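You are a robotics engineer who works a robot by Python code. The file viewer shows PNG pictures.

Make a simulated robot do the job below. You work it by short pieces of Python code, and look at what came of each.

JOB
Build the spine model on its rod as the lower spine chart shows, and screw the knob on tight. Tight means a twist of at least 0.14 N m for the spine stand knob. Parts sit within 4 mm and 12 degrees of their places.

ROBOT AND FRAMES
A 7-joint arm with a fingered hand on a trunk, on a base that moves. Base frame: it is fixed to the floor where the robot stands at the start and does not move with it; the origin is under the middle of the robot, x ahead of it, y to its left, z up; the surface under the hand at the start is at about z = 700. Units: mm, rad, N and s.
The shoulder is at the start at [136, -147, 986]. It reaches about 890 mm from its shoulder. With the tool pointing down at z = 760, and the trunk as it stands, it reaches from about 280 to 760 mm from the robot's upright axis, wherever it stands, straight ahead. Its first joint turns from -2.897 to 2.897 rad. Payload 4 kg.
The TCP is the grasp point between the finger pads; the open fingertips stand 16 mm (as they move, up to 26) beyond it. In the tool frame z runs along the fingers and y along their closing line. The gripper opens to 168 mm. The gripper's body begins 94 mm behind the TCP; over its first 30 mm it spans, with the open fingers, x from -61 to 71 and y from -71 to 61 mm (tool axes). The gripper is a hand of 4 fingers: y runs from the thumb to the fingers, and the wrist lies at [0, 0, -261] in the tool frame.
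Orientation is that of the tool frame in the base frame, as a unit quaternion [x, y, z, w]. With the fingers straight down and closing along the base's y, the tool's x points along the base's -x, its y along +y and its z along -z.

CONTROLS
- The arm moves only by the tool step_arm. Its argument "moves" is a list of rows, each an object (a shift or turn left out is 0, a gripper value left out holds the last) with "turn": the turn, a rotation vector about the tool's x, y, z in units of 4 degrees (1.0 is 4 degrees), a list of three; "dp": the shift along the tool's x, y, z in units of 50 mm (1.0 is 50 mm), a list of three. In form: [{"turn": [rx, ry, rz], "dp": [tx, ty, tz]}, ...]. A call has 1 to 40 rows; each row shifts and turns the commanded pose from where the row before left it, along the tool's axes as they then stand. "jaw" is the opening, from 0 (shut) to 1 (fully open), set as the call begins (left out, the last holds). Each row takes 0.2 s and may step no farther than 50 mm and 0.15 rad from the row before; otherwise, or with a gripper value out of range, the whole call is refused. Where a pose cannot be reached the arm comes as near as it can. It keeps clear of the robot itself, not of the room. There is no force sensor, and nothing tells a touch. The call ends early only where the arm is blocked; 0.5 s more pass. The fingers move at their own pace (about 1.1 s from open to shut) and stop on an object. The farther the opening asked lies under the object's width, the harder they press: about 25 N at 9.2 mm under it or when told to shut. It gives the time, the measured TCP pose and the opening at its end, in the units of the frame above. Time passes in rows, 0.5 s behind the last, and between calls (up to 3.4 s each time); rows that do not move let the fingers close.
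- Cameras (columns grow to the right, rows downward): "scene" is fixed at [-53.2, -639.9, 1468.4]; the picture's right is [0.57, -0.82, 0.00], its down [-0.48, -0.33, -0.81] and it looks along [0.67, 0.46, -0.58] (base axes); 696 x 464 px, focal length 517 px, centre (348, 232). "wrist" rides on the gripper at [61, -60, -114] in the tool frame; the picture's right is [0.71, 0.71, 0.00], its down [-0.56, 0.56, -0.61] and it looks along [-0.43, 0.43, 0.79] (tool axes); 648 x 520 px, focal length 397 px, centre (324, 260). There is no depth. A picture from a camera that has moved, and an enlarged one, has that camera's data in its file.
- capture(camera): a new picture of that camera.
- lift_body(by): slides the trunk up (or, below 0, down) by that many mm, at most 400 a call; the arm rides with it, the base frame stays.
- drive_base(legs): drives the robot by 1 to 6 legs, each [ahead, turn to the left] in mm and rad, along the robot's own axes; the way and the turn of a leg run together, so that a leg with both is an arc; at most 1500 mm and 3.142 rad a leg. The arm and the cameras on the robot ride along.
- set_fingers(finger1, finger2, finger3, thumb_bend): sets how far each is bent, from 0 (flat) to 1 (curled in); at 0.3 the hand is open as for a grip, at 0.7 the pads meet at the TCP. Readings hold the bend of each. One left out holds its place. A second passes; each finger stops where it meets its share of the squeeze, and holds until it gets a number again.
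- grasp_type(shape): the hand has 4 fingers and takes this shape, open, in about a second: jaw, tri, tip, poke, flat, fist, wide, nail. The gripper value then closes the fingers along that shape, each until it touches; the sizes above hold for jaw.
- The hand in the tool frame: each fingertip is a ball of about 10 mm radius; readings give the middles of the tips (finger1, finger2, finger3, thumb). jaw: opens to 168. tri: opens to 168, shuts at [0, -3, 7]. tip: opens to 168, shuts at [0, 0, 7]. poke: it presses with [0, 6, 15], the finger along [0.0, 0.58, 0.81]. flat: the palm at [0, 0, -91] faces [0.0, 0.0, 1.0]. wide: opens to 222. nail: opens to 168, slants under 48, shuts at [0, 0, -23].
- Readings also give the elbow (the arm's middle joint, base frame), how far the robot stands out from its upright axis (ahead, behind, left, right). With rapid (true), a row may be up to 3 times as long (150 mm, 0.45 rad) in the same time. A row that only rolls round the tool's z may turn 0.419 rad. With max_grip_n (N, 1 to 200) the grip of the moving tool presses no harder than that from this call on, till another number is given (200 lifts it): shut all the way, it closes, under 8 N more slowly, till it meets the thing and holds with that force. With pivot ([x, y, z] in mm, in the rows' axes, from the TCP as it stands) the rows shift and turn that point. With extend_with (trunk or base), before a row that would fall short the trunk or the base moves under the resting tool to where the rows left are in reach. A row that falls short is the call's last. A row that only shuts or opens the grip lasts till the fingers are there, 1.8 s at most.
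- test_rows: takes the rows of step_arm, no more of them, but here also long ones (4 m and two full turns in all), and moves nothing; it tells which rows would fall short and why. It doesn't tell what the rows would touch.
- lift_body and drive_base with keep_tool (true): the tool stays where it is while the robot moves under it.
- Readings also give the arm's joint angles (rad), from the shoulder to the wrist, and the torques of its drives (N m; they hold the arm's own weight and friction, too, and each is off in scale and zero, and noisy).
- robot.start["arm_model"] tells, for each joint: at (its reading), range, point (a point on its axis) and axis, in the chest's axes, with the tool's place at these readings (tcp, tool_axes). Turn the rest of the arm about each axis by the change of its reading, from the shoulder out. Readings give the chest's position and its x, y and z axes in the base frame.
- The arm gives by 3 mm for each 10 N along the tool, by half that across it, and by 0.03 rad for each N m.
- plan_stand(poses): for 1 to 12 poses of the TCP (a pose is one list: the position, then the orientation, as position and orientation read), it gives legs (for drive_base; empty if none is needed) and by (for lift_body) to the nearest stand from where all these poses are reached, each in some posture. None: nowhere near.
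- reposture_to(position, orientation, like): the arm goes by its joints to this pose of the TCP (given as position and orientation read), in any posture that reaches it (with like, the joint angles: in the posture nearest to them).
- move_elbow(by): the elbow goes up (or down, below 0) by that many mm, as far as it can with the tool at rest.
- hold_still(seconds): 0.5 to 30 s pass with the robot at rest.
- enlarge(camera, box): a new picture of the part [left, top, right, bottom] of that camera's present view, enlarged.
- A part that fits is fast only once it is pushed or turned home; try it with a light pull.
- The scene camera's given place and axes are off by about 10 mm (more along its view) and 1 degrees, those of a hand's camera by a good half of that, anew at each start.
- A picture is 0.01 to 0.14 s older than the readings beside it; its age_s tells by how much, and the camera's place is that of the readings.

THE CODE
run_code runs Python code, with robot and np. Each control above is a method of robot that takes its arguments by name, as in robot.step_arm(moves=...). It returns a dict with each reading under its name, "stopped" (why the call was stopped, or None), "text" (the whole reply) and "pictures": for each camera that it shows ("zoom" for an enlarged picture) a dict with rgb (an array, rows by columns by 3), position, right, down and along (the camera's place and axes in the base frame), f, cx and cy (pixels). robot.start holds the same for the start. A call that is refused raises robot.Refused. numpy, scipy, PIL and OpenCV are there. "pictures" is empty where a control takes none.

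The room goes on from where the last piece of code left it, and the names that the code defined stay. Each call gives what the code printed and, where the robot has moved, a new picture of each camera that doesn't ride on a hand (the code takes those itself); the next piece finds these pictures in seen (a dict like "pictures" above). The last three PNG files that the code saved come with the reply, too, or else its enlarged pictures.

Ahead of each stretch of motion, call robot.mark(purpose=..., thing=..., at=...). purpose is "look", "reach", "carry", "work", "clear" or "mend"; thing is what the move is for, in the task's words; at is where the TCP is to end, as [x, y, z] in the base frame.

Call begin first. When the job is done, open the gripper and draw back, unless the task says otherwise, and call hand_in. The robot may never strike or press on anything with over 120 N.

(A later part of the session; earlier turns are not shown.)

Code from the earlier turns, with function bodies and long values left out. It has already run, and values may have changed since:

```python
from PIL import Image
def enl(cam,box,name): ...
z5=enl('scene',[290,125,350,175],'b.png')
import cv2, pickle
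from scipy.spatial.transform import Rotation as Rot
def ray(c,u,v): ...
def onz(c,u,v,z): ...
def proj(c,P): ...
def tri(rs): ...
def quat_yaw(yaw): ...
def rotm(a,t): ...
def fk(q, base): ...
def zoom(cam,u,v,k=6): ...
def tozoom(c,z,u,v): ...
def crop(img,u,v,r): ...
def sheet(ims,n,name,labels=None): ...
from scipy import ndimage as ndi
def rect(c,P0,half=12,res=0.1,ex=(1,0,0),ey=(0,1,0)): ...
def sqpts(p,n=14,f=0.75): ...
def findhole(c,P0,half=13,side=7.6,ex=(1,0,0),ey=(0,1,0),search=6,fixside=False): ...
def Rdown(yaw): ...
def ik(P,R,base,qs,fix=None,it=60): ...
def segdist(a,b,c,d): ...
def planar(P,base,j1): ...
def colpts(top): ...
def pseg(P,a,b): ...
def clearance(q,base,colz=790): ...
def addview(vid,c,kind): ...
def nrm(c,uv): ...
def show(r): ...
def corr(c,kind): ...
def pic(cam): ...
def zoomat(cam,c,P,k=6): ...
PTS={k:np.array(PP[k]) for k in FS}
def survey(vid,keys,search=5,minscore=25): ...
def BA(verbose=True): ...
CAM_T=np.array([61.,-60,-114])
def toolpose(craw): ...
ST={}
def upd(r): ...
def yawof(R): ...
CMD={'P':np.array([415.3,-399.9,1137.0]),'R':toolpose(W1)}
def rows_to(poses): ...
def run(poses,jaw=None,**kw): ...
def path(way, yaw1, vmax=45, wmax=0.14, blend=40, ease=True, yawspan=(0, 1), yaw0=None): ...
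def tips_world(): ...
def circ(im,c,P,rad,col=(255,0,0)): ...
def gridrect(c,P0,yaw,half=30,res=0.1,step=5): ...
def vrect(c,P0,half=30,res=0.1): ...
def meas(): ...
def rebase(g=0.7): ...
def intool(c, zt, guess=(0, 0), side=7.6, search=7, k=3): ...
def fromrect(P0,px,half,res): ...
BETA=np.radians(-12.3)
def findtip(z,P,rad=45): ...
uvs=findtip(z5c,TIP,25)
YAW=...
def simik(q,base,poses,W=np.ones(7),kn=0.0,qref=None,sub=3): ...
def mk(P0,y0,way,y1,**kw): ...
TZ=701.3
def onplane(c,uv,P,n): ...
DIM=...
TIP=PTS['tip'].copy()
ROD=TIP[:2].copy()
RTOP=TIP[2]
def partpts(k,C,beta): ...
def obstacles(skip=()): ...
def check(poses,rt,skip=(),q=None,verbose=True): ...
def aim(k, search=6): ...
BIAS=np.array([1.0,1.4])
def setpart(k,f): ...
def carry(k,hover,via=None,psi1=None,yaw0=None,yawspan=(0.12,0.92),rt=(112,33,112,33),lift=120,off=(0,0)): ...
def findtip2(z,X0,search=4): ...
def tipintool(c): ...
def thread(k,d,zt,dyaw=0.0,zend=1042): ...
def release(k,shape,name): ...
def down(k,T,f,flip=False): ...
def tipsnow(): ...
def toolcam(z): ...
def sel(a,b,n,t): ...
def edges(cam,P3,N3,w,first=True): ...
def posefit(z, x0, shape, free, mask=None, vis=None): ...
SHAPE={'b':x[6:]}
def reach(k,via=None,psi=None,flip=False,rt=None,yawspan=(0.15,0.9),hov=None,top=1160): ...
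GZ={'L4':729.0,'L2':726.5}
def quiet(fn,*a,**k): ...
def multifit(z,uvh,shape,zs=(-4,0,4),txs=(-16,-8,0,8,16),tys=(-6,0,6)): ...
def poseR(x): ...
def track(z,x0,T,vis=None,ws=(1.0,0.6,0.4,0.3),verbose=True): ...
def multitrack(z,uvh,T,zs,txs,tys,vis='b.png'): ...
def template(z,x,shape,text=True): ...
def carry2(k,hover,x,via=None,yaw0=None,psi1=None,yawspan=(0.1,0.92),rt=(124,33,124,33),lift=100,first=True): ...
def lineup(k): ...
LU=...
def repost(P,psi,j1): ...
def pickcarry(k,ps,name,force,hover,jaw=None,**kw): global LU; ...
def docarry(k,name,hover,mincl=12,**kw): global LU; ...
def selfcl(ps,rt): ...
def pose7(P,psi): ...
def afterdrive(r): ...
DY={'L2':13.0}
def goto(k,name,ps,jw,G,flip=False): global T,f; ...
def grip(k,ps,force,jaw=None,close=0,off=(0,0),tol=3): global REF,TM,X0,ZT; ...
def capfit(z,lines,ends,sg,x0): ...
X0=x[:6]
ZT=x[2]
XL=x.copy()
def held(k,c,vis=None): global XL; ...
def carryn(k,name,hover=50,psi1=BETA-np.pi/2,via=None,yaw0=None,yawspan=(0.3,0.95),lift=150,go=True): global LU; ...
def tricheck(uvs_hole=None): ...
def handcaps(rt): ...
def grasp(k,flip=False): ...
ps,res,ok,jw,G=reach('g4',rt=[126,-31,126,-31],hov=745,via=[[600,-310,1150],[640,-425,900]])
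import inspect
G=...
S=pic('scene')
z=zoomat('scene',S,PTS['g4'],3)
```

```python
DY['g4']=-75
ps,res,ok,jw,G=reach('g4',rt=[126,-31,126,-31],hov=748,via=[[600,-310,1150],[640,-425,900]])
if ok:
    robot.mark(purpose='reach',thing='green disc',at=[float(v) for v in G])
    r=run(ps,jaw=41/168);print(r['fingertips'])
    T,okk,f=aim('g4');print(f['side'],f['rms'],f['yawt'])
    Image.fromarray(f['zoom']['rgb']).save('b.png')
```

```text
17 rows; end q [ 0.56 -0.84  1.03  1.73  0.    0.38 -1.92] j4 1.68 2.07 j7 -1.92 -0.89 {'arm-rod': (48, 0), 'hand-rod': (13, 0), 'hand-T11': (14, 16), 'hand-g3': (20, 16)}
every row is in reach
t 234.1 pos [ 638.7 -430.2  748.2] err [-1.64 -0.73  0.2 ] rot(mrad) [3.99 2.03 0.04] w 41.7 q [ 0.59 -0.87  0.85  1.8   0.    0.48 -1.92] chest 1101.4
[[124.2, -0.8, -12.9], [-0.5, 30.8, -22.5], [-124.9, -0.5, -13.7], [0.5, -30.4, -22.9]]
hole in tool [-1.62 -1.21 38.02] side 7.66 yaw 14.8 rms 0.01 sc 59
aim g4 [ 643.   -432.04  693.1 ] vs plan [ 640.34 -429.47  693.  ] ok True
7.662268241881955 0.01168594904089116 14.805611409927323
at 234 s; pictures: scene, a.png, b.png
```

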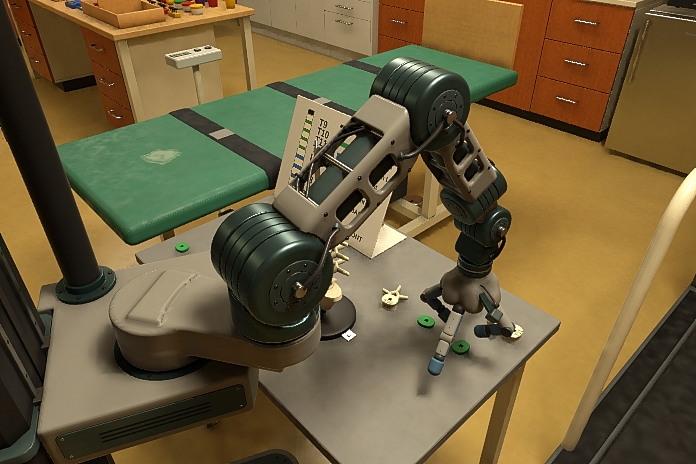

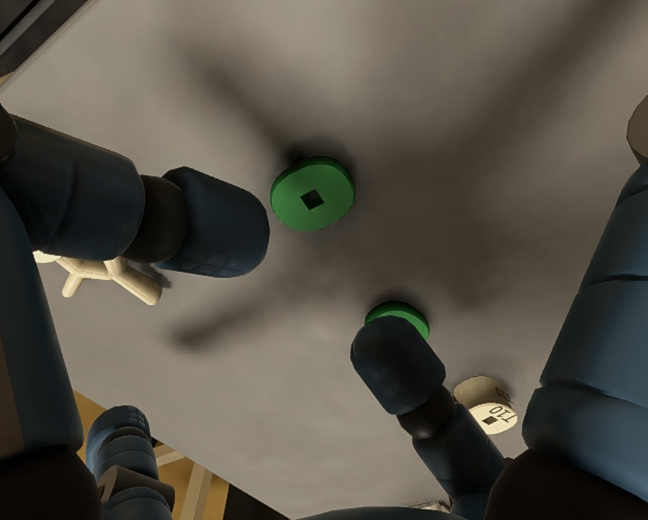

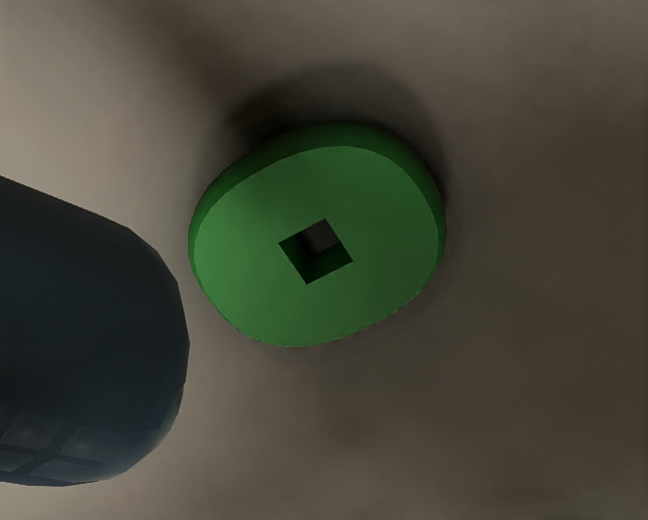

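```python
def gdown(k,T,f,zc=688.3):
    global X0,ZT,XL
    setpart(k,f);G,psi=grasp(k);y0=yawof(CMD['R']);R1=Rdown(psi);P=CMD['P'];h=P[2]-zc
    pd=[(np.r_[T[:2]*0.75+P[:2]*0.25,P[2]-h*0.35],R1),(np.r_[T[:2],zc+20],R1),(np.r_[T[:2],zc+8],R1),(np.r_[T[:2],zc+3],R1),(np.r_[T[:2],zc],R1)]
    check(pd,[126,-31,126,-31],skip=[k])
    r=run(pd);print(r['fingertips'],r['joint torques'])
    c=pic('wrist');Image.fromarray(c['rgb']).save('a.png')
    f0=intool(c,meas()[0][2]-PTS[k][2],guess=BIAS)
    y0=np.radians(-DY[k]);return c,f0
c,f0=gdown('g4',T,f)
```

```text
5 rows; end q [ 0.56 -0.84  1.05  1.7   0.    0.39 -1.93] j4 1.7 1.77 j7 -1.93 -1.92 {'hand-T11': (12, 4), 'hand-g3': (16, 4)}
t 235.6 pos [ 643.3 -432.1  693.2] err [ 0.3  -0.06  4.9 ] rot(mrad) [-1.98 -2.02 -2.17] w 41.7 q [ 0.56 -0.83  1.04  1.71  0.    0.39 -1.93] chest 1100.9
[[127.2, 0.6, -15.1], [-0.5, 30.8, -22.5], [-125.9, -0.5, -14.8], [0.5, -30.4, -22.9]] [0.05, 0.32, -11.02, -1.6, 0.15, -0.14, 0.0]
hole in tool [  2.92   2.12 -17.57] side 7.67 yaw 15.0 rms 0.01 sc 58
at 236 s; pictures: scene, a.png
```

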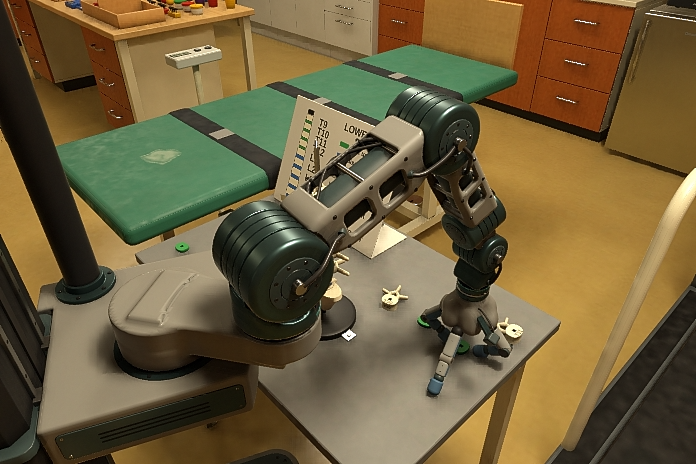

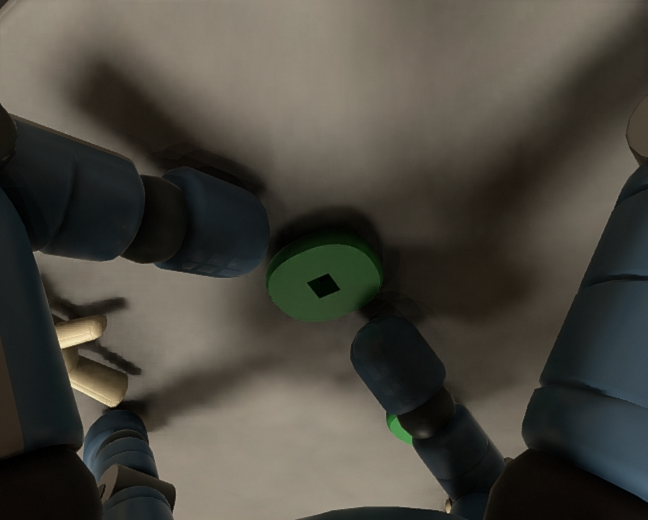

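```python
def gfit(k,f0):
    global X0,ZT,XL
    y0=np.radians(DY[k]);y=y0+(np.radians(f0['yawt'])-y0+np.pi/4)%(np.pi/2)-np.pi/4
    x=posefit(f0['zoom'],[*f0['t'],0,0,y],SHAPE['g'],[0,1,2,5],vis='c.png');SHAPE[k]=x[6:];X0=x[:6].copy();ZT=x[2];XL=X0.copy()
gfit('g4',f0)
r=run([(CMD['P'],CMD['R'])],jaw=0,max_grip_n=5);print(r['fingertips'])
c=pic('wrist');x,ff=held('g4',c,vis='c.png');Image.fromarray(c['rgb']).save('a.png')
```

```text
fit [  2.66   2.37 -17.15] tilt/yaw deg [  0.    0.  -74.9] shape [14.28 17.1   2.38] n 193 / 220 rms 0.029
t 236.9 pos [ 643.4 -432.2  693.7] err [ 0.4  -0.16  5.4 ] rot(mrad) [-1.98 -2.02 -4.17] w 20.5 q [ 0.56 -0.83  1.04  1.71  0.    0.39 -1.93] chest 1100.8
[[126.3, -0.2, -15.3], [-0.2, 20.5, -22.0], [-125.7, 0.1, -14.7], [0.4, -18.7, -23.0]]
fit [  3.12   0.99 -17.03] tilt/yaw deg [  0.19   0.22 -79.06] shape [14.28 17.1   2.38] n 125 / 220 rms 0.033
at 237 s; pictures: scene, c.png, a.png
```

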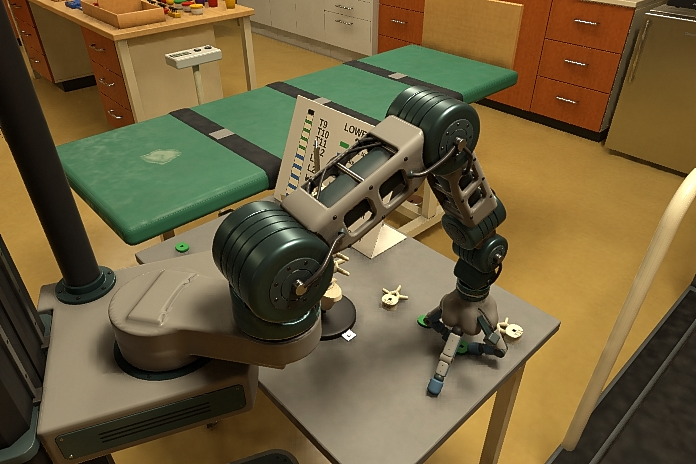

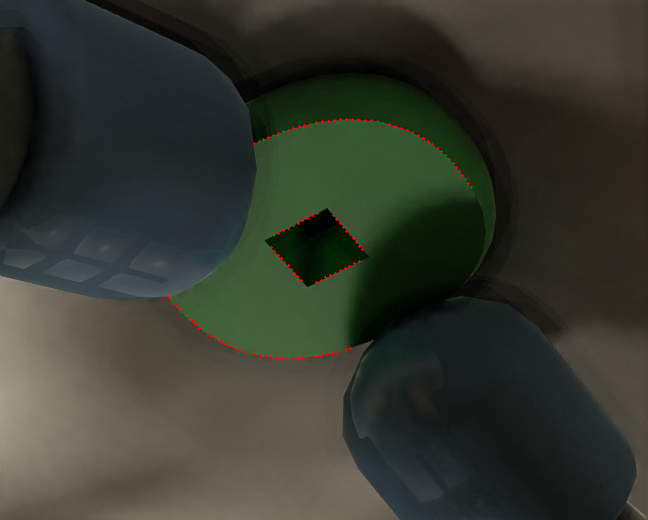

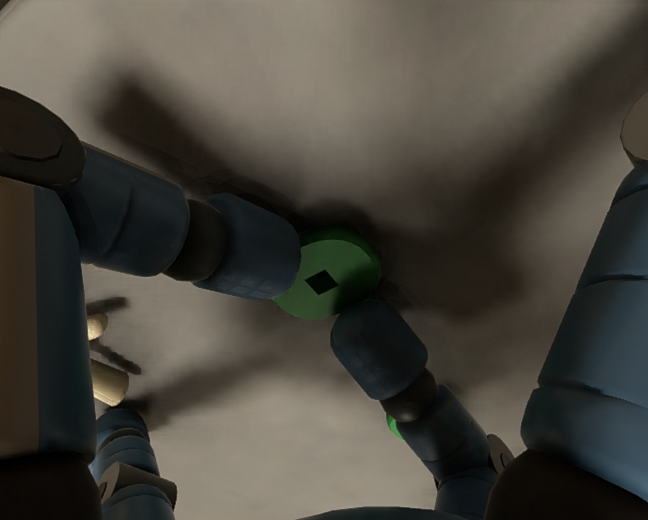

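```python
robot.mark(purpose='carry',thing='green disc',at=[float(TIP[0]),float(TIP[1]),1040.])
P=CMD['P'].copy();R=CMD['R'].copy()
r=run([(P+[0,0,8*i],R) for i in range(1,6)]);print(r['fingertips'])
c=pic('wrist');x,ff=held('g4',c,vis='c.png');Image.fromarray(c['rgb']).save('a.png')
```

```text
t 238.4 pos [ 642.8 -433.8  728.9] err [-0.2  -1.76  0.6 ] rot(mrad) [-0.04  4.   -4.17] w 20.7 q [ 0.61 -0.89  0.93  1.75  0.    0.47 -1.92] chest 1101.3
[[106.4, 0.5, 0.8], [0.4, 21.2, -24.1], [-102.7, 0.6, 1.2], [0.4, -18.7, -23.0]]
fit [  3.35   0.67 -17.1 ] tilt/yaw deg [ -0.55   0.39 -83.68] shape [14.28 17.1   2.38] n 121 / 220 rms 0.037
at 238 s; pictures: scene, c.png, a.png
```

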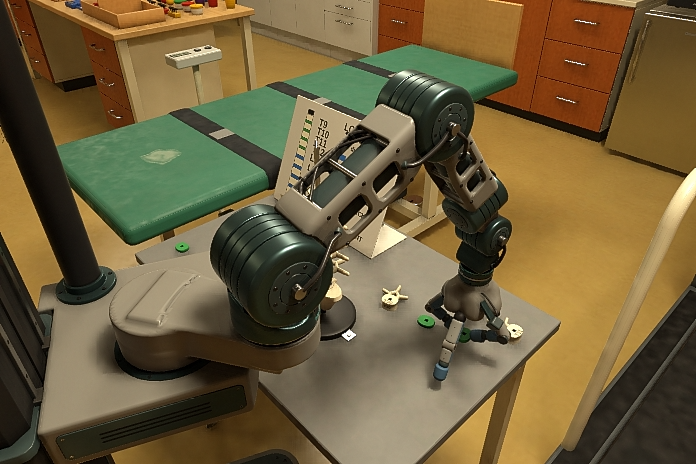

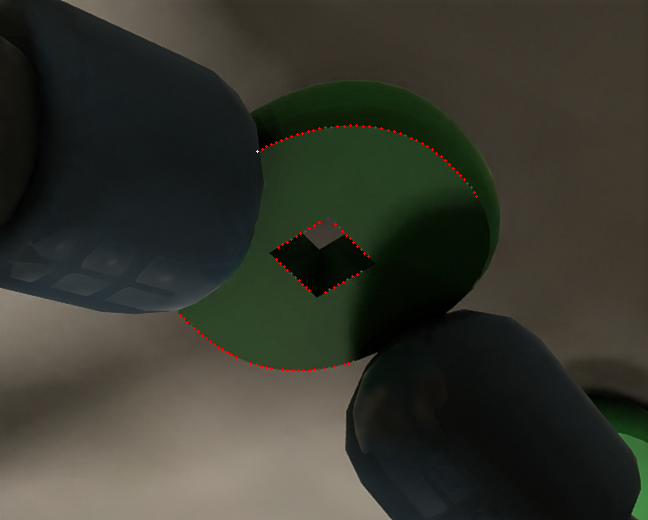

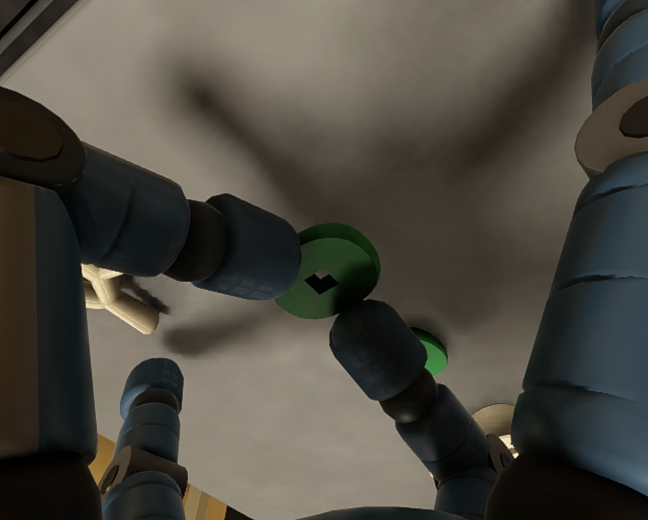

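```python
ps=carryn('g4','green disc',psi1=BETA+np.radians(-86))
```

```text
19 rows; end q [-0.02 -1.01 -0.35  1.83 -0.    1.66  0.56] j4 1.64 1.84 j7 -1.91 0.56 {'hand-rod': (40, 14), 'hand-T11': (29, 0), 'hand-g3': (25, 0)}
every row is in reach
t 242.6 pos [ 558.1 -152.7 1160. ] err [-0.48  0.42 -0.26] rot(mrad) [-3.23 -5.43 -3.69] w 20.7 q [-0.01 -0.99 -0.36  1.84 -0.07  1.66  0.61] chest 1101.0
[[102.1, -0.4, 3.1], [0.4, 21.2, -24.1], [-102.4, -0.1, 3.3], [0.4, -18.7, -23.0]]
fit [  3.04   0.9  -16.89] tilt/yaw deg [ -1.28  -0.27 -83.72] shape [14.28 17.1   2.38] n 62 / 220 rms 0.038
tip score 25.6
tip-bottom [0.51 0.7 ] tip-top [0.72 0.58] tilt deg [ 1.37 -0.79] dyaw 2.51
at 243 s; pictures: scene, c.png, a.png, b.png
```

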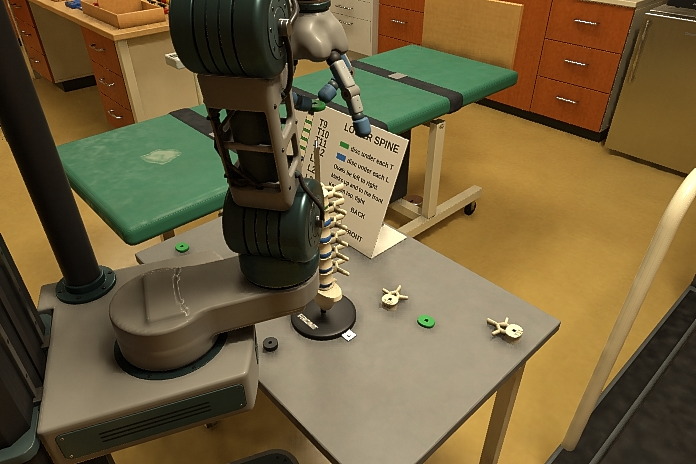

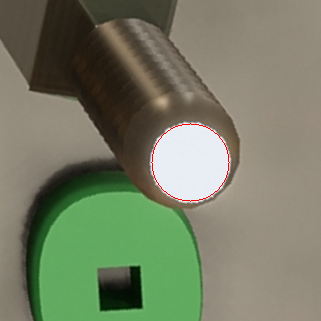

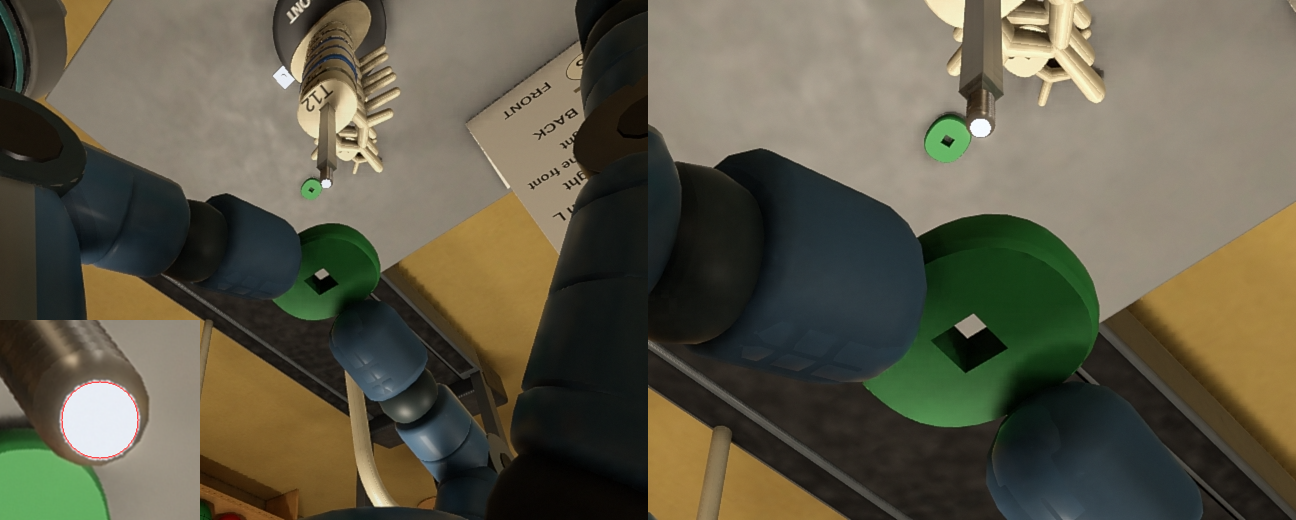

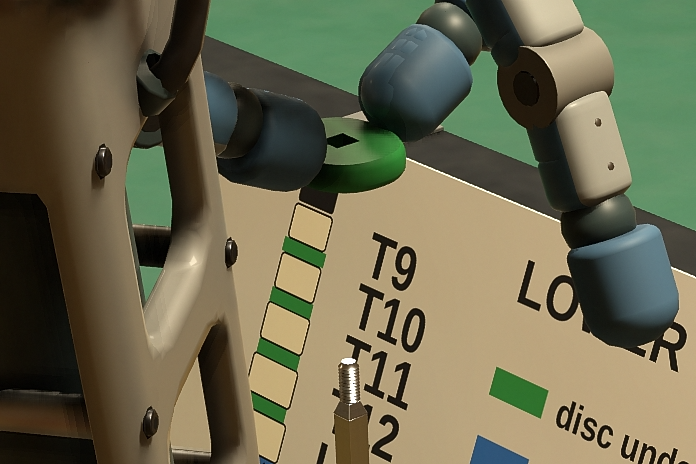

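```python
print(tricheck())
x,ff=held('g4',pic('wrist'),vis='c.png')
```

```text
tip score 26.0
scene hole px 332.8 142.7 510 tri tip-top [ 1.57 -0.28] wrist [0.72 0.58] [0.9 0.9] [0.18 0.18] dz 1.28 1.71
(array([ 1.57, -0.28]), array([0.72, 0.58]))
fit [  3.05   0.89 -16.9 ] tilt/yaw deg [ -1.23  -0.41 -83.66] shape [14.28 17.1   2.38] n 55 / 220 rms 0.038
at 243 s; pictures: b.png, c.png
```

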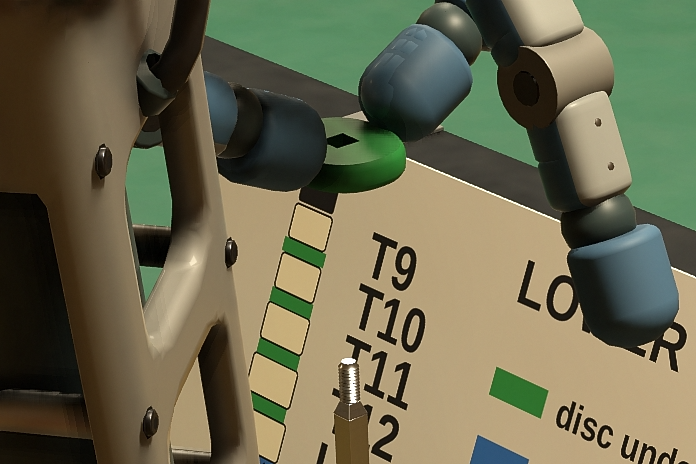

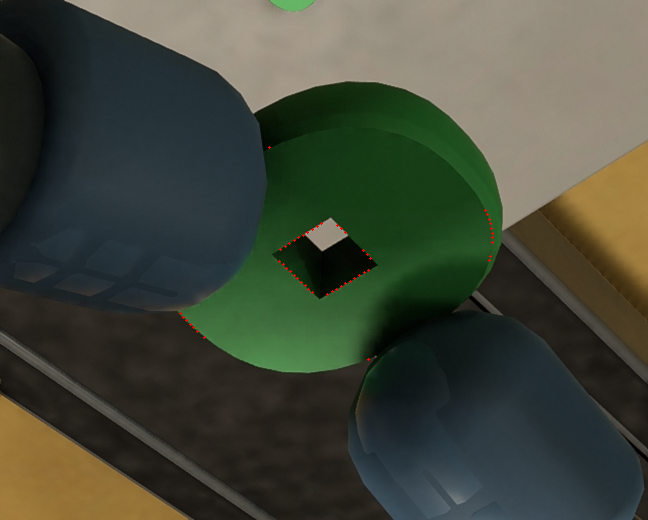

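```python
def tri2(u0,v0,ru=17,rv=10):
    c=pic('wrist');R=toolpose(c['raw']);Pc=np.array(c['raw']['position'])-R@CAM_T;top=Pc+R@LU['x'][:3]
    S=pic('scene');zs=zoomat('scene',S,top-[0,0,25],6);X,z,uv=tipintool(c)
    L=zs['rgb'].astype(float)[...,1];Y,Xx=np.mgrid[:L.shape[0],:L.shape[1]];win=(abs(Xx-u0)/ru+abs(Y-v0)/rv)<1.25;win&=abs(Xx-u0)<ru
    thr=(np.percentile(L[win],10)+np.percentile(L[win],85))/2;m=(L<thr)&win;cy,cx=ndi.center_of_mass(m)
    im=zs['rgb'].copy();im[m]=[255,0,0];Image.fromarray(cv2.resize(im[v0-40:v0+40,u0-60:u0+60],None,fx=5,fy=5,interpolation=cv2.INTER_NEAREST)).save('b.png')
    Hh,e=tri([ray(zs,cx+.5,cy+.5),ray(LU['f']['zoom'],*proj(LU['f']['zoom'],top))]);Tt,e2=tri([ray(z,*uv),ray(corr(z5,'scene'),*uvs)])
    print('scene hole px',round(cx+.5,1),round(cy+.5,1),m.sum(),'tri tip-top',(Tt-Hh)[:2],'wrist',(X-top)[:2],np.round(e,2),np.round(e2,2),'dz',round(Hh[2]-top[2],2),round(Tt[2]-X[2],2))
    return (Tt-Hh)[:2],(X-top)[:2]
tri2(342,140,16,9)
```

```text
tip score 25.7
scene hole px 341.1 140.7 283 tri tip-top [0.48 0.79] wrist [0.72 0.58] [0.07 0.07] [0.18 0.18] dz 0.98 1.71
at 243 s; pictures: c.png, b.png
```

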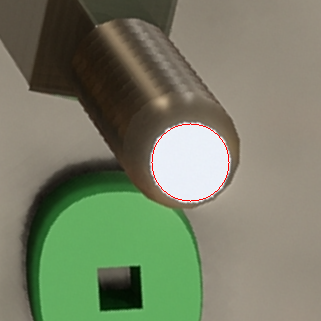

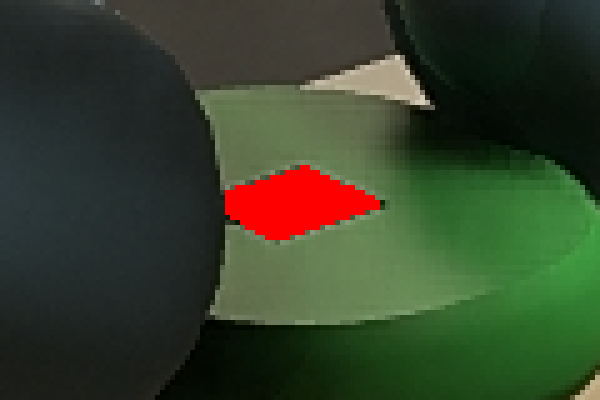

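```python
r=thread('g4',np.array([0.15,0.45]),LU['x'][2],dyaw=LU['dy'],zend=1040)
```

```text
t 245.2 pos [ 558.6 -153.1 1040.4] err [-0.13 -0.43 -1.35] rot(mrad) [-4.31 -1.2  -0.87] w 20.2 q [ 0.02 -1.06 -0.33  2.24  0.01  1.24  0.52] chest 1101.0
torques [0.44, 0.45, -4.2, -6.18, -0.02, -0.13, 0.03] tips [[102.1, -0.4, 3.1], [-0.1, 19.5, -22.9], [-102.4, -0.1, 3.3], [0.2, -19.1, -23.7]]
at 245 s; pictures: scene, a.png, b.png
```

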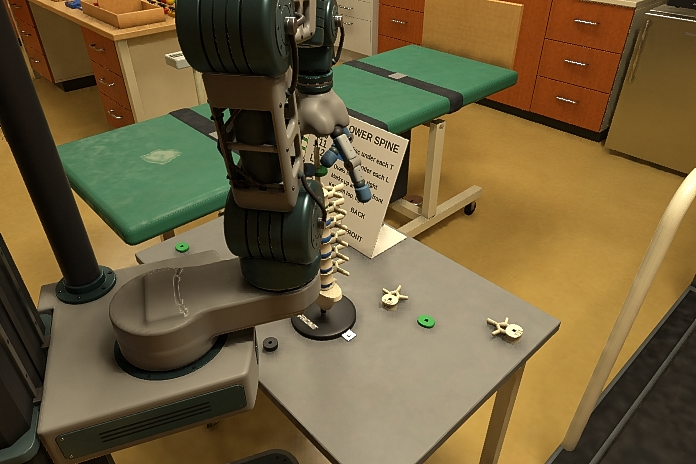

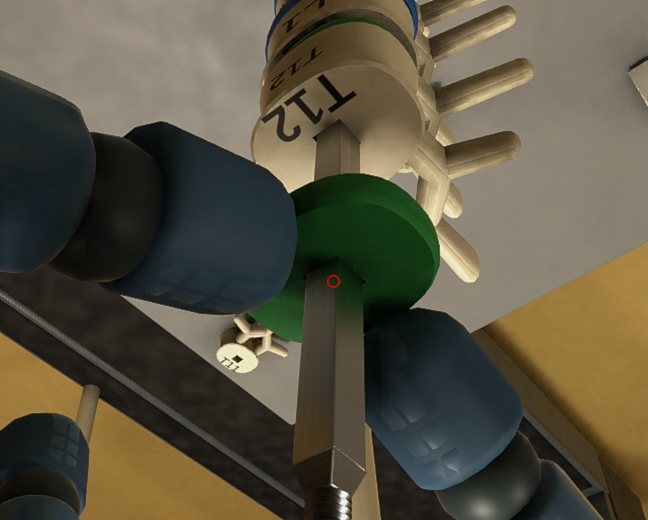

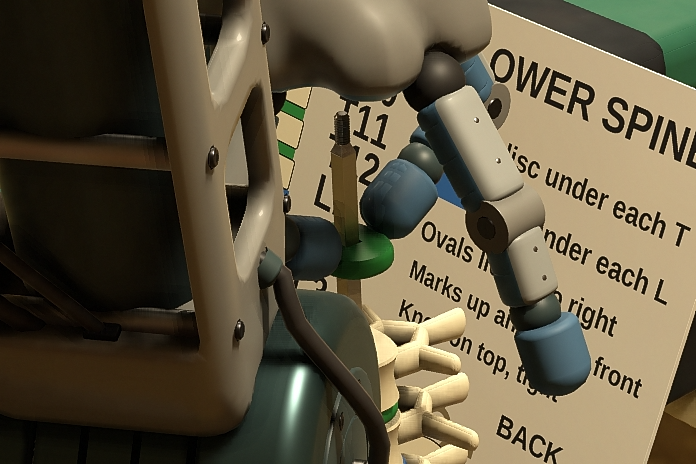

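```python
release('g4','tip','green disc')
ps,res,ok,jw,G=reach('T11',flip=True,via=[[610,-320,1150],[720,-495,900]]);print(jw,G,DIM['T11'])
```

```text
stack top 1023.8969736969993 tips [[123.4, -0.1, -11.8], [0.3, 87.0, 8.8], [-122.7, 0.4, -11.8], [0.4, -92.1, 6.3]]
17 rows; end q [ 0.34 -0.46  1.15  1.27  0.    0.71 -0.35] j4 1.27 2.16 j7 -0.35 0.53 {'arm-rod': (48, 0), 'hand-rod': (19, 1), 'hand-column': (31, 0)}
every row is in reach
0.32142857142857145 [ 726.39 -503.37  720.5 ] (37, 30)
at 246 s; pictures: scene, a.png
```

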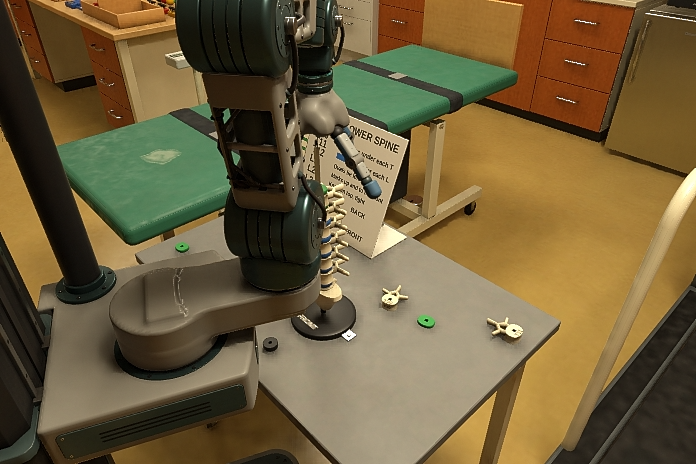

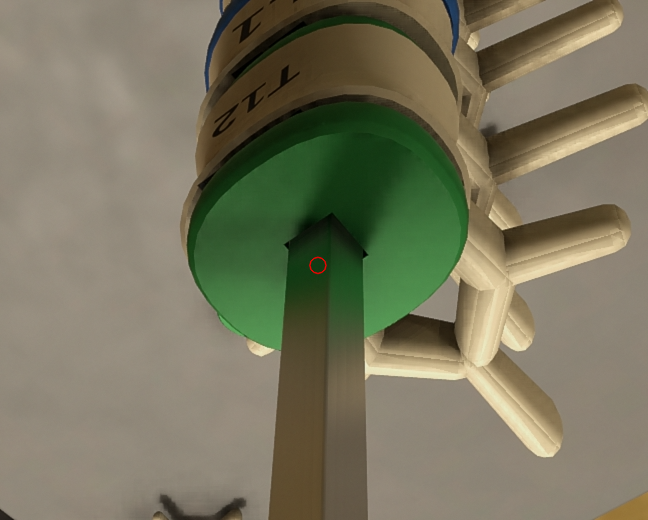

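```python
pd=goto('T11','T11',ps,jw,G,flip=True);print(PTS['T11'],YAW['T11']);Image.fromarray(f['zoom']['rgb']).save('b.png')
```

```text
t 249.8 pos [ 726.5 -503.4  770.6] err [ 0.11 -0.03  0.1 ] rot(mrad) [3.01 2.64 1.01] w 55.7 q [ 0.35 -0.47  1.02  1.33  0.    0.8  -0.35] chest 1100.2
hole in tool [ 0.45  0.93 46.44] side 7.72 yaw 0.2 rms 0.02 sc 42
aim T11 [ 725.85 -503.85  720.74] vs plan [ 726.39 -503.37  720.5 ] ok True
4 rows; end q [ 0.33 -0.46  1.15  1.28  0.    0.71 -0.35] j4 1.28 1.32 j7 -0.35 -0.34 {}
every row is in reach
[ 725.81 -504.29  723.66] 82.18356269755131
at 250 s; pictures: scene, a.png, b.png
```

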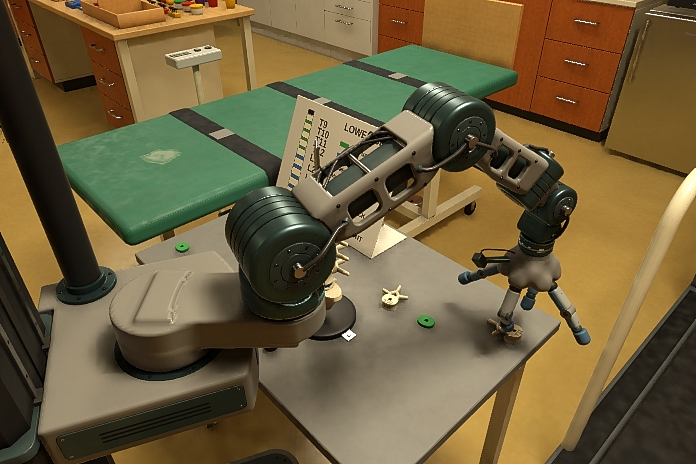

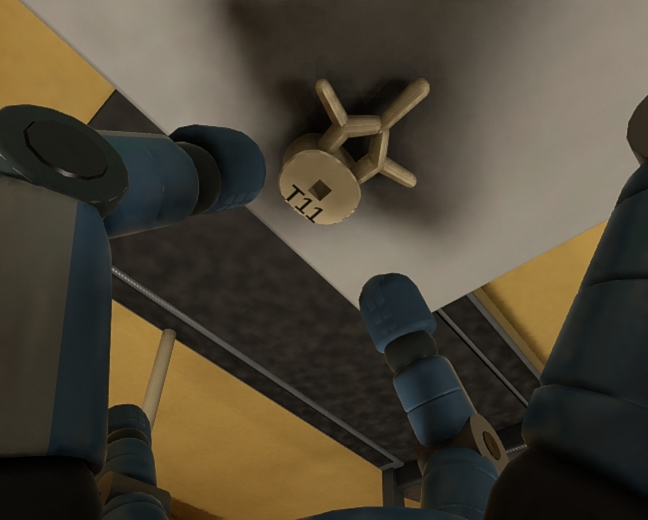

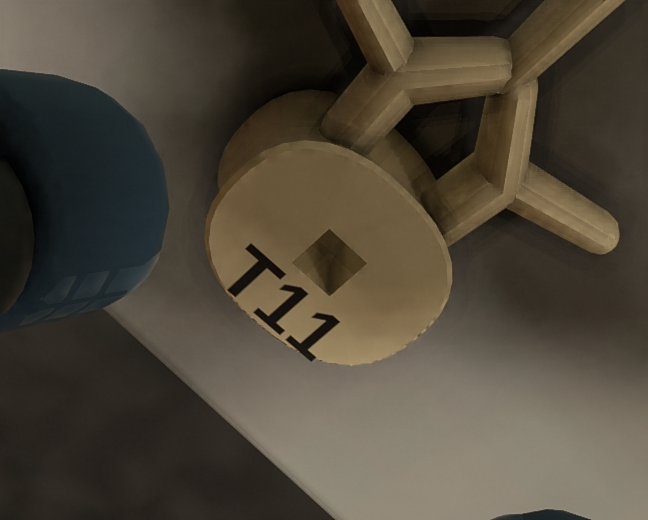

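```python
okc=pickcarry('T11',pd,'T11',15,62,psi1=BETA-np.pi,off=(0.3,-0.6));print(okc)
```

```text
t 251.0 pos [ 725.4 -503.8  720.4] err [-0.45  0.05 -0.34] rot(mrad) [1.51 1.31 4.79] w 55.7 q [ 0.33 -0.45  1.16  1.27  0.    0.72 -0.36] chest 1100.2
 tq [0.0, 0.36, -17.47, -4.73, 0.08, -0.05, -0.03] [[124.3, -0.2, -12.7], [-0.1, 36.9, 6.4], [-123.7, -0.2, -13.9], [-0.4, -36.3, 5.7]]
hole in tool [ 1.57  1.42 -3.85] side 7.58 yaw -0.2 rms 0.19 sc 33
fit [ 1.42  1.42 -3.85] tilt/yaw deg [0.   0.   0.21] shape [14.72 17.88  2.38] n 174 / 220 rms 0.039
track [ 1.72  1.18 -4.34] tilt/yaw deg [0.01 0.32 0.15] n 147 / 203 [96, 32, 19] rms 0.031
t 252.8 pos [ 725.3 -503.8  720.6] err [-0.55  0.05 -0.14] rot(mrad) [1.51 1.31 4.79] w 36.8 q [ 0.33 -0.45  1.15  1.27  0.    0.72 -0.36] chest 1100.2
 tips [[114.6, 0.0, -3.7], [-0.7, 25.0, 6.3], [-114.8, 0.3, -6.1], [0.4, -24.0, 5.3]] tq [-0.15, 0.33, -17.28, -4.88, 0.01, 0.02, 0.0]
hole in tool [ 1.64  1.33 -3.85] side 7.70 yaw 1.2 rms 0.17 sc 35
track [ 2.21  0.73 -5.01] tilt/yaw deg [ 0.66 -1.21  1.56] n 163 / 203 [96, 32, 35] rms 0.024
grip ok True [[113.9, 0.8, -4.3], [-0.8, 26.0, 5.6], [-114.2, -0.3, -6.6], [-0.3, -23.5, 4.6]]
17 rows; end q [-0.3  -0.57 -0.46  1.87 -0.    1.73  2.05] j4 1.29 1.87 j7 -0.35 2.05 {'hand-rod': (44, 15)}
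every row is in reach
t 256.6 pos [ 559.5 -150.5 1171.6] err [ 1.5   0.19 -0.66] rot(mrad) [-4.19 -1.56 -3.77] w 36.1 q [-0.28 -0.59 -0.46  1.87 -0.02  1.73  2.07] chest 1101.0
[[97.9, -0.3, 5.1], [-0.7, 25.0, 6.3], [-97.5, 0.1, 4.6], [0.4, -24.0, 5.3]]
hole in tool [ 1.81  1.35 -3.85] side 7.77 yaw 1.3 rms 0.05 sc 131
track [ 2.44  0.79 -4.94] tilt/yaw deg [ 0.92 -1.6   1.97] n 190 / 203 [96, 40, 54] rms 0.027
tip score 14.7
tip-bottom [-0.33  0.54] tip-top [-0.96  0.94] tilt deg [-1.61  1.04] dyaw 2.11
True
at 257 s; pictures: scene, c.png, a.png, b.png
```

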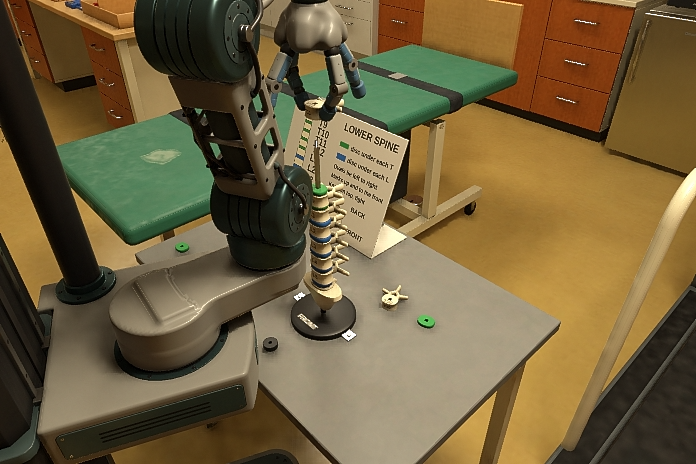

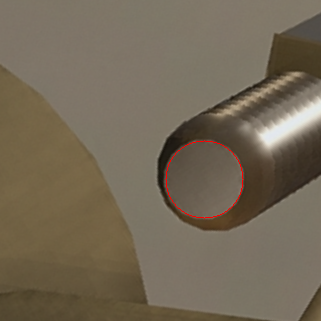

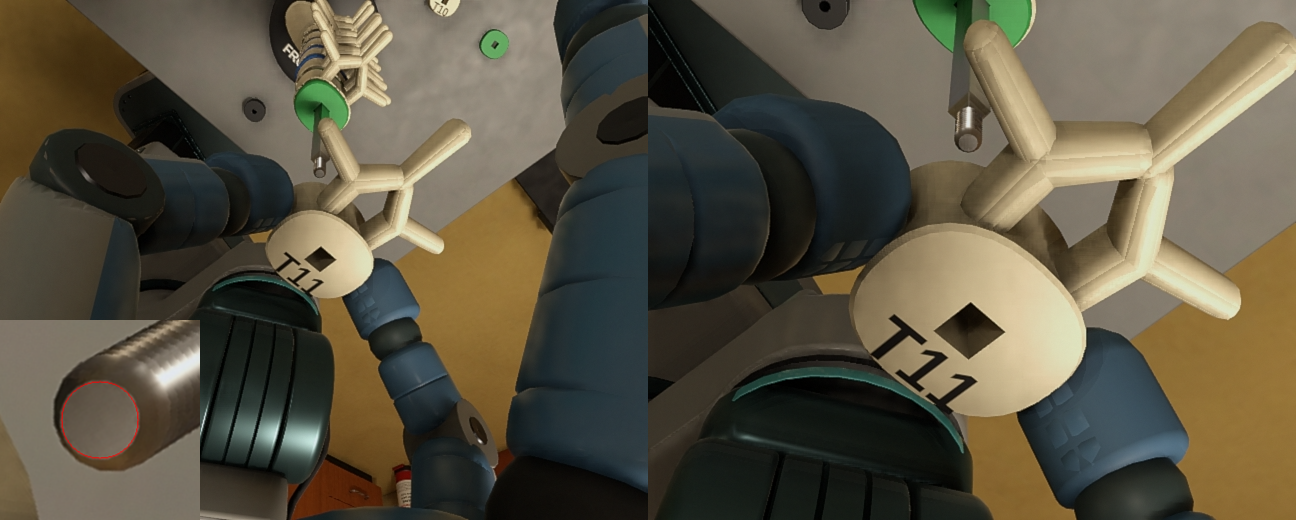

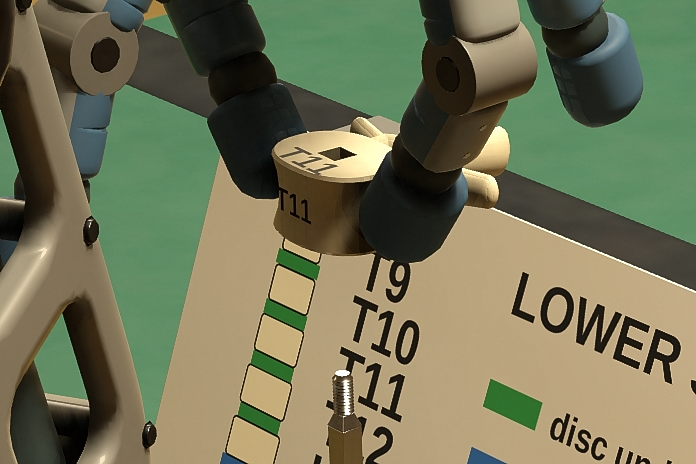

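```python
tri2(337,153,19,10)
```

```text
tip score 14.8
scene hole px 337.4 154.0 288 tri tip-top [0.14 1.58] wrist [-0.96  0.94] [0.89 0.89] [0.87 0.87] dz -1.79 -0.29
at 257 s; pictures: c.png, b.png
```

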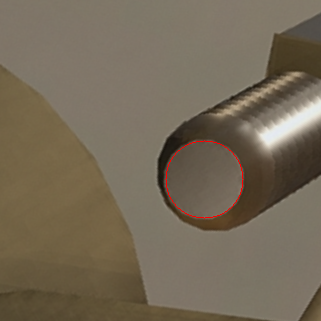

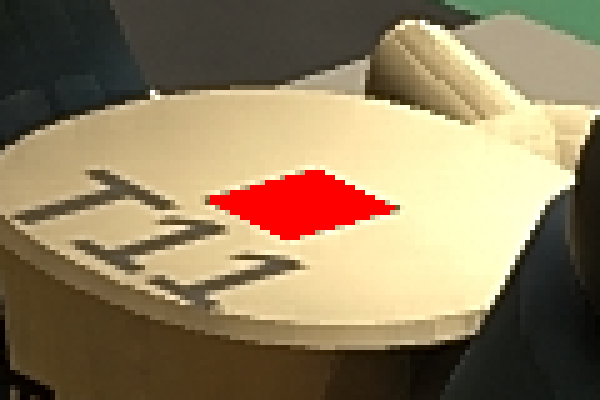

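```python
Pm,Rm=meas(); print(Pm,Pm-CMD['P'],Rot.from_matrix(Rm@CMD['R'].T).as_rotvec()*1000)
print(Pm+Rm@np.r_[LU['x'][:2]-BIAS,0], TIP)
```

```text
[ 558.96 -150.54 1171.61] [ 0.96  0.15 -0.66] [-4.51 -1.29 -0.99]
[ 560.16 -150.42 1171.61] [ 557.7  -150.09 1110.26]
at 257 s; pictures: none, as the robot has not moved
```

```python
def near(k,d,dyaw,left=8):
    Pm,_=meas();h=PTS[k][2]-TZ;gap=(Pm[2]-LU['x'][2]-h)-RTOP;P=CMD['P']+np.r_[d,0];R=rotm([0,0,1],dyaw)@CMD['R']
    r=run([(P-[0,0,x],R) for x in (gap*0.4,gap-left-4,gap-left)]);P2,R2=meas();print('moved',P2-Pm,'hole moved',P2+R2@np.r_[LU['x'][:2]-BIAS,LU['x'][2]]-(Pm+_@np.r_[LU['x'][:2]-BIAS,LU['x'][2]]))
    c=pic('wrist');S=pic('scene');zs=zoomat('scene',S,TIP+[0,0,12],6);Image.fromarray(zs['rgb']).save('b.png');Image.fromarray(zoomat('wrist',c,P2-[0,0,12],2.2)['rgb']).save('a.png');return zs
zs=near('T11',np.array([0.3,0.8]),LU['dy'])
```

```text
t 257.7 pos [ 560.1 -150.  1137.5] err [ 1.8  -0.11  0.67] rot(mrad) [-1.81  2.17 -4.34] w 35.8 q [-0.28 -0.6  -0.48  2.01 -0.01  1.61  2.04] chest 1101.0
moved [  0.69   0.15 -34.4 ] hole moved [  0.7    0.18 -34.4 ]
at 258 s; pictures: scene, b.png, a.png
```

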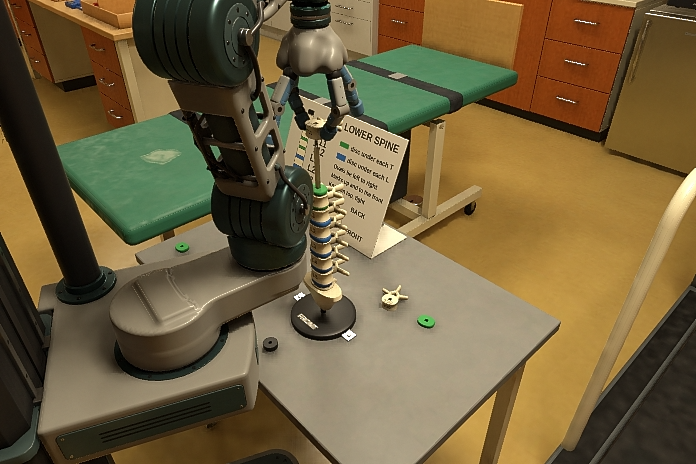

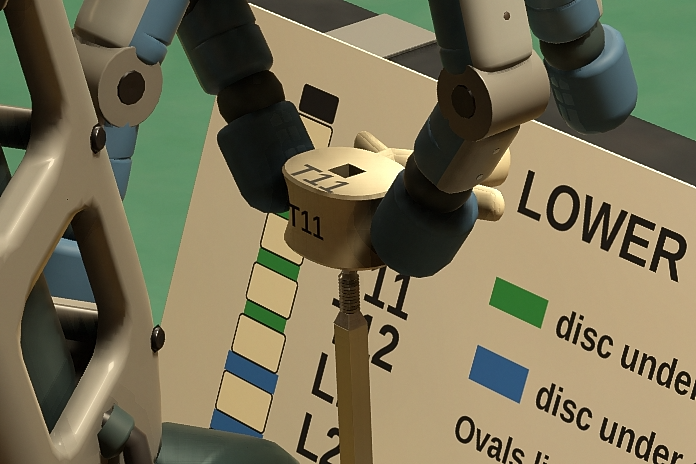

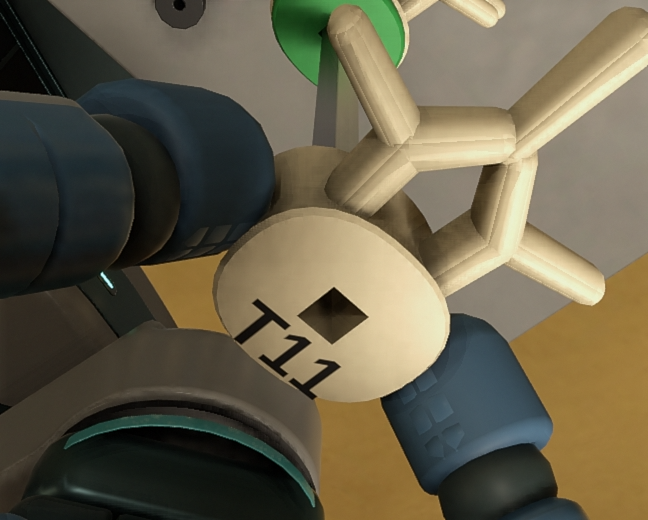

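```python
def thread2(k,d,zend,dyaw=0.0):
    Pm,_=meas();h=PTS[k][2]-TZ;gap=(Pm[2]-LU['x'][2]-h)-RTOP;P=CMD['P']+np.r_[d,0];R=rotm([0,0,1],dyaw)@CMD['R'];tot=Pm[2]-zend
    ds=[gap*0.3,gap-2]+[gap+x for x in (3,8,14,20,28)];rest=tot-ds[-1]
    if rest>3:
        n=int(np.ceil(rest/22))+1;w=np.ones(n);w[0]=0.7;w[-1]=0.5;ds+=list(ds[-1]+np.cumsum(w)/w.sum()*rest)
    else: ds=[x for x in ds if x<tot-2]+[tot]
    r=run([(P-[0,0,x],R) for x in ds]);print('torques',r['joint torques'],'tips',r['fingertips'])
    c=pic('wrist');Pm,Rm=meas();Image.fromarray(zoomat('wrist',c,Pm+[0,0,10],1.8)['rgb']).save('a.png')
    S=pic('scene');Image.fromarray(zoomat('scene',S,np.r_[ROD,Pm[2]+10],4.5)['rgb']).save('b.png');return r
r=thread2('T11',np.array([-0.6,0.7]),1044)
```

```text
t 260.3 pos [ 558.2 -149.6 1043.3] err [ 0.5  -0.41 -0.32] rot(mrad) [ 0.18  1.99 -6.33] w 35.9 q [-0.26 -0.64 -0.48  2.34  0.    1.28  2.04] chest 1101.2
torques [-0.54, -0.18, -2.52, -5.3, -0.17, 0.62, 0.03] tips [[97.9, -0.3, 5.1], [-0.7, 25.0, 6.3], [-97.5, 0.1, 4.6], [0.1, -24.8, 6.4]]
at 260 s; pictures: scene, a.png, b.png
```

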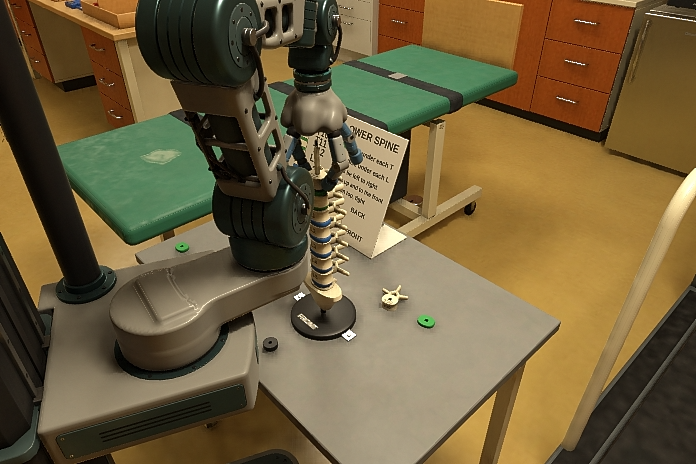

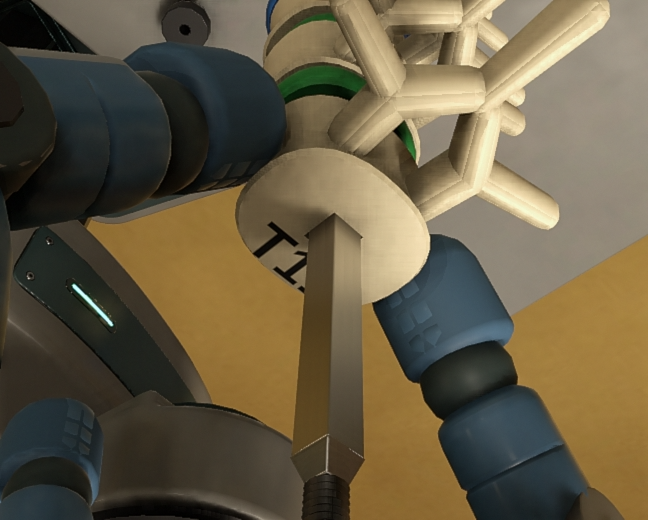

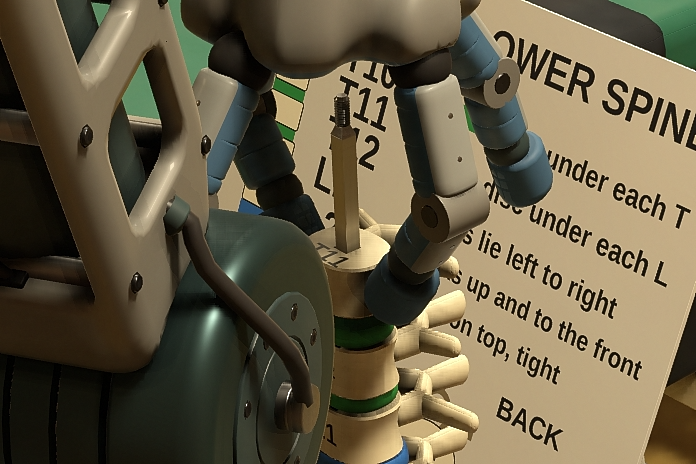

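```python
release('T11','nail','T11')
S=pic('scene');z=zoomat('scene',S,PTS['g1'],4);Image.fromarray(z['rgb']).save('b.png');zg=z
```

```text
stack top 1046.2606531166741 tips [[120.8, -0.7, -10.1], [0.5, 87.6, 8.6], [-121.5, 0.3, -9.7], [-0.5, -89.6, 7.9]]
at 261 s; pictures: scene, a.png, b.png
```

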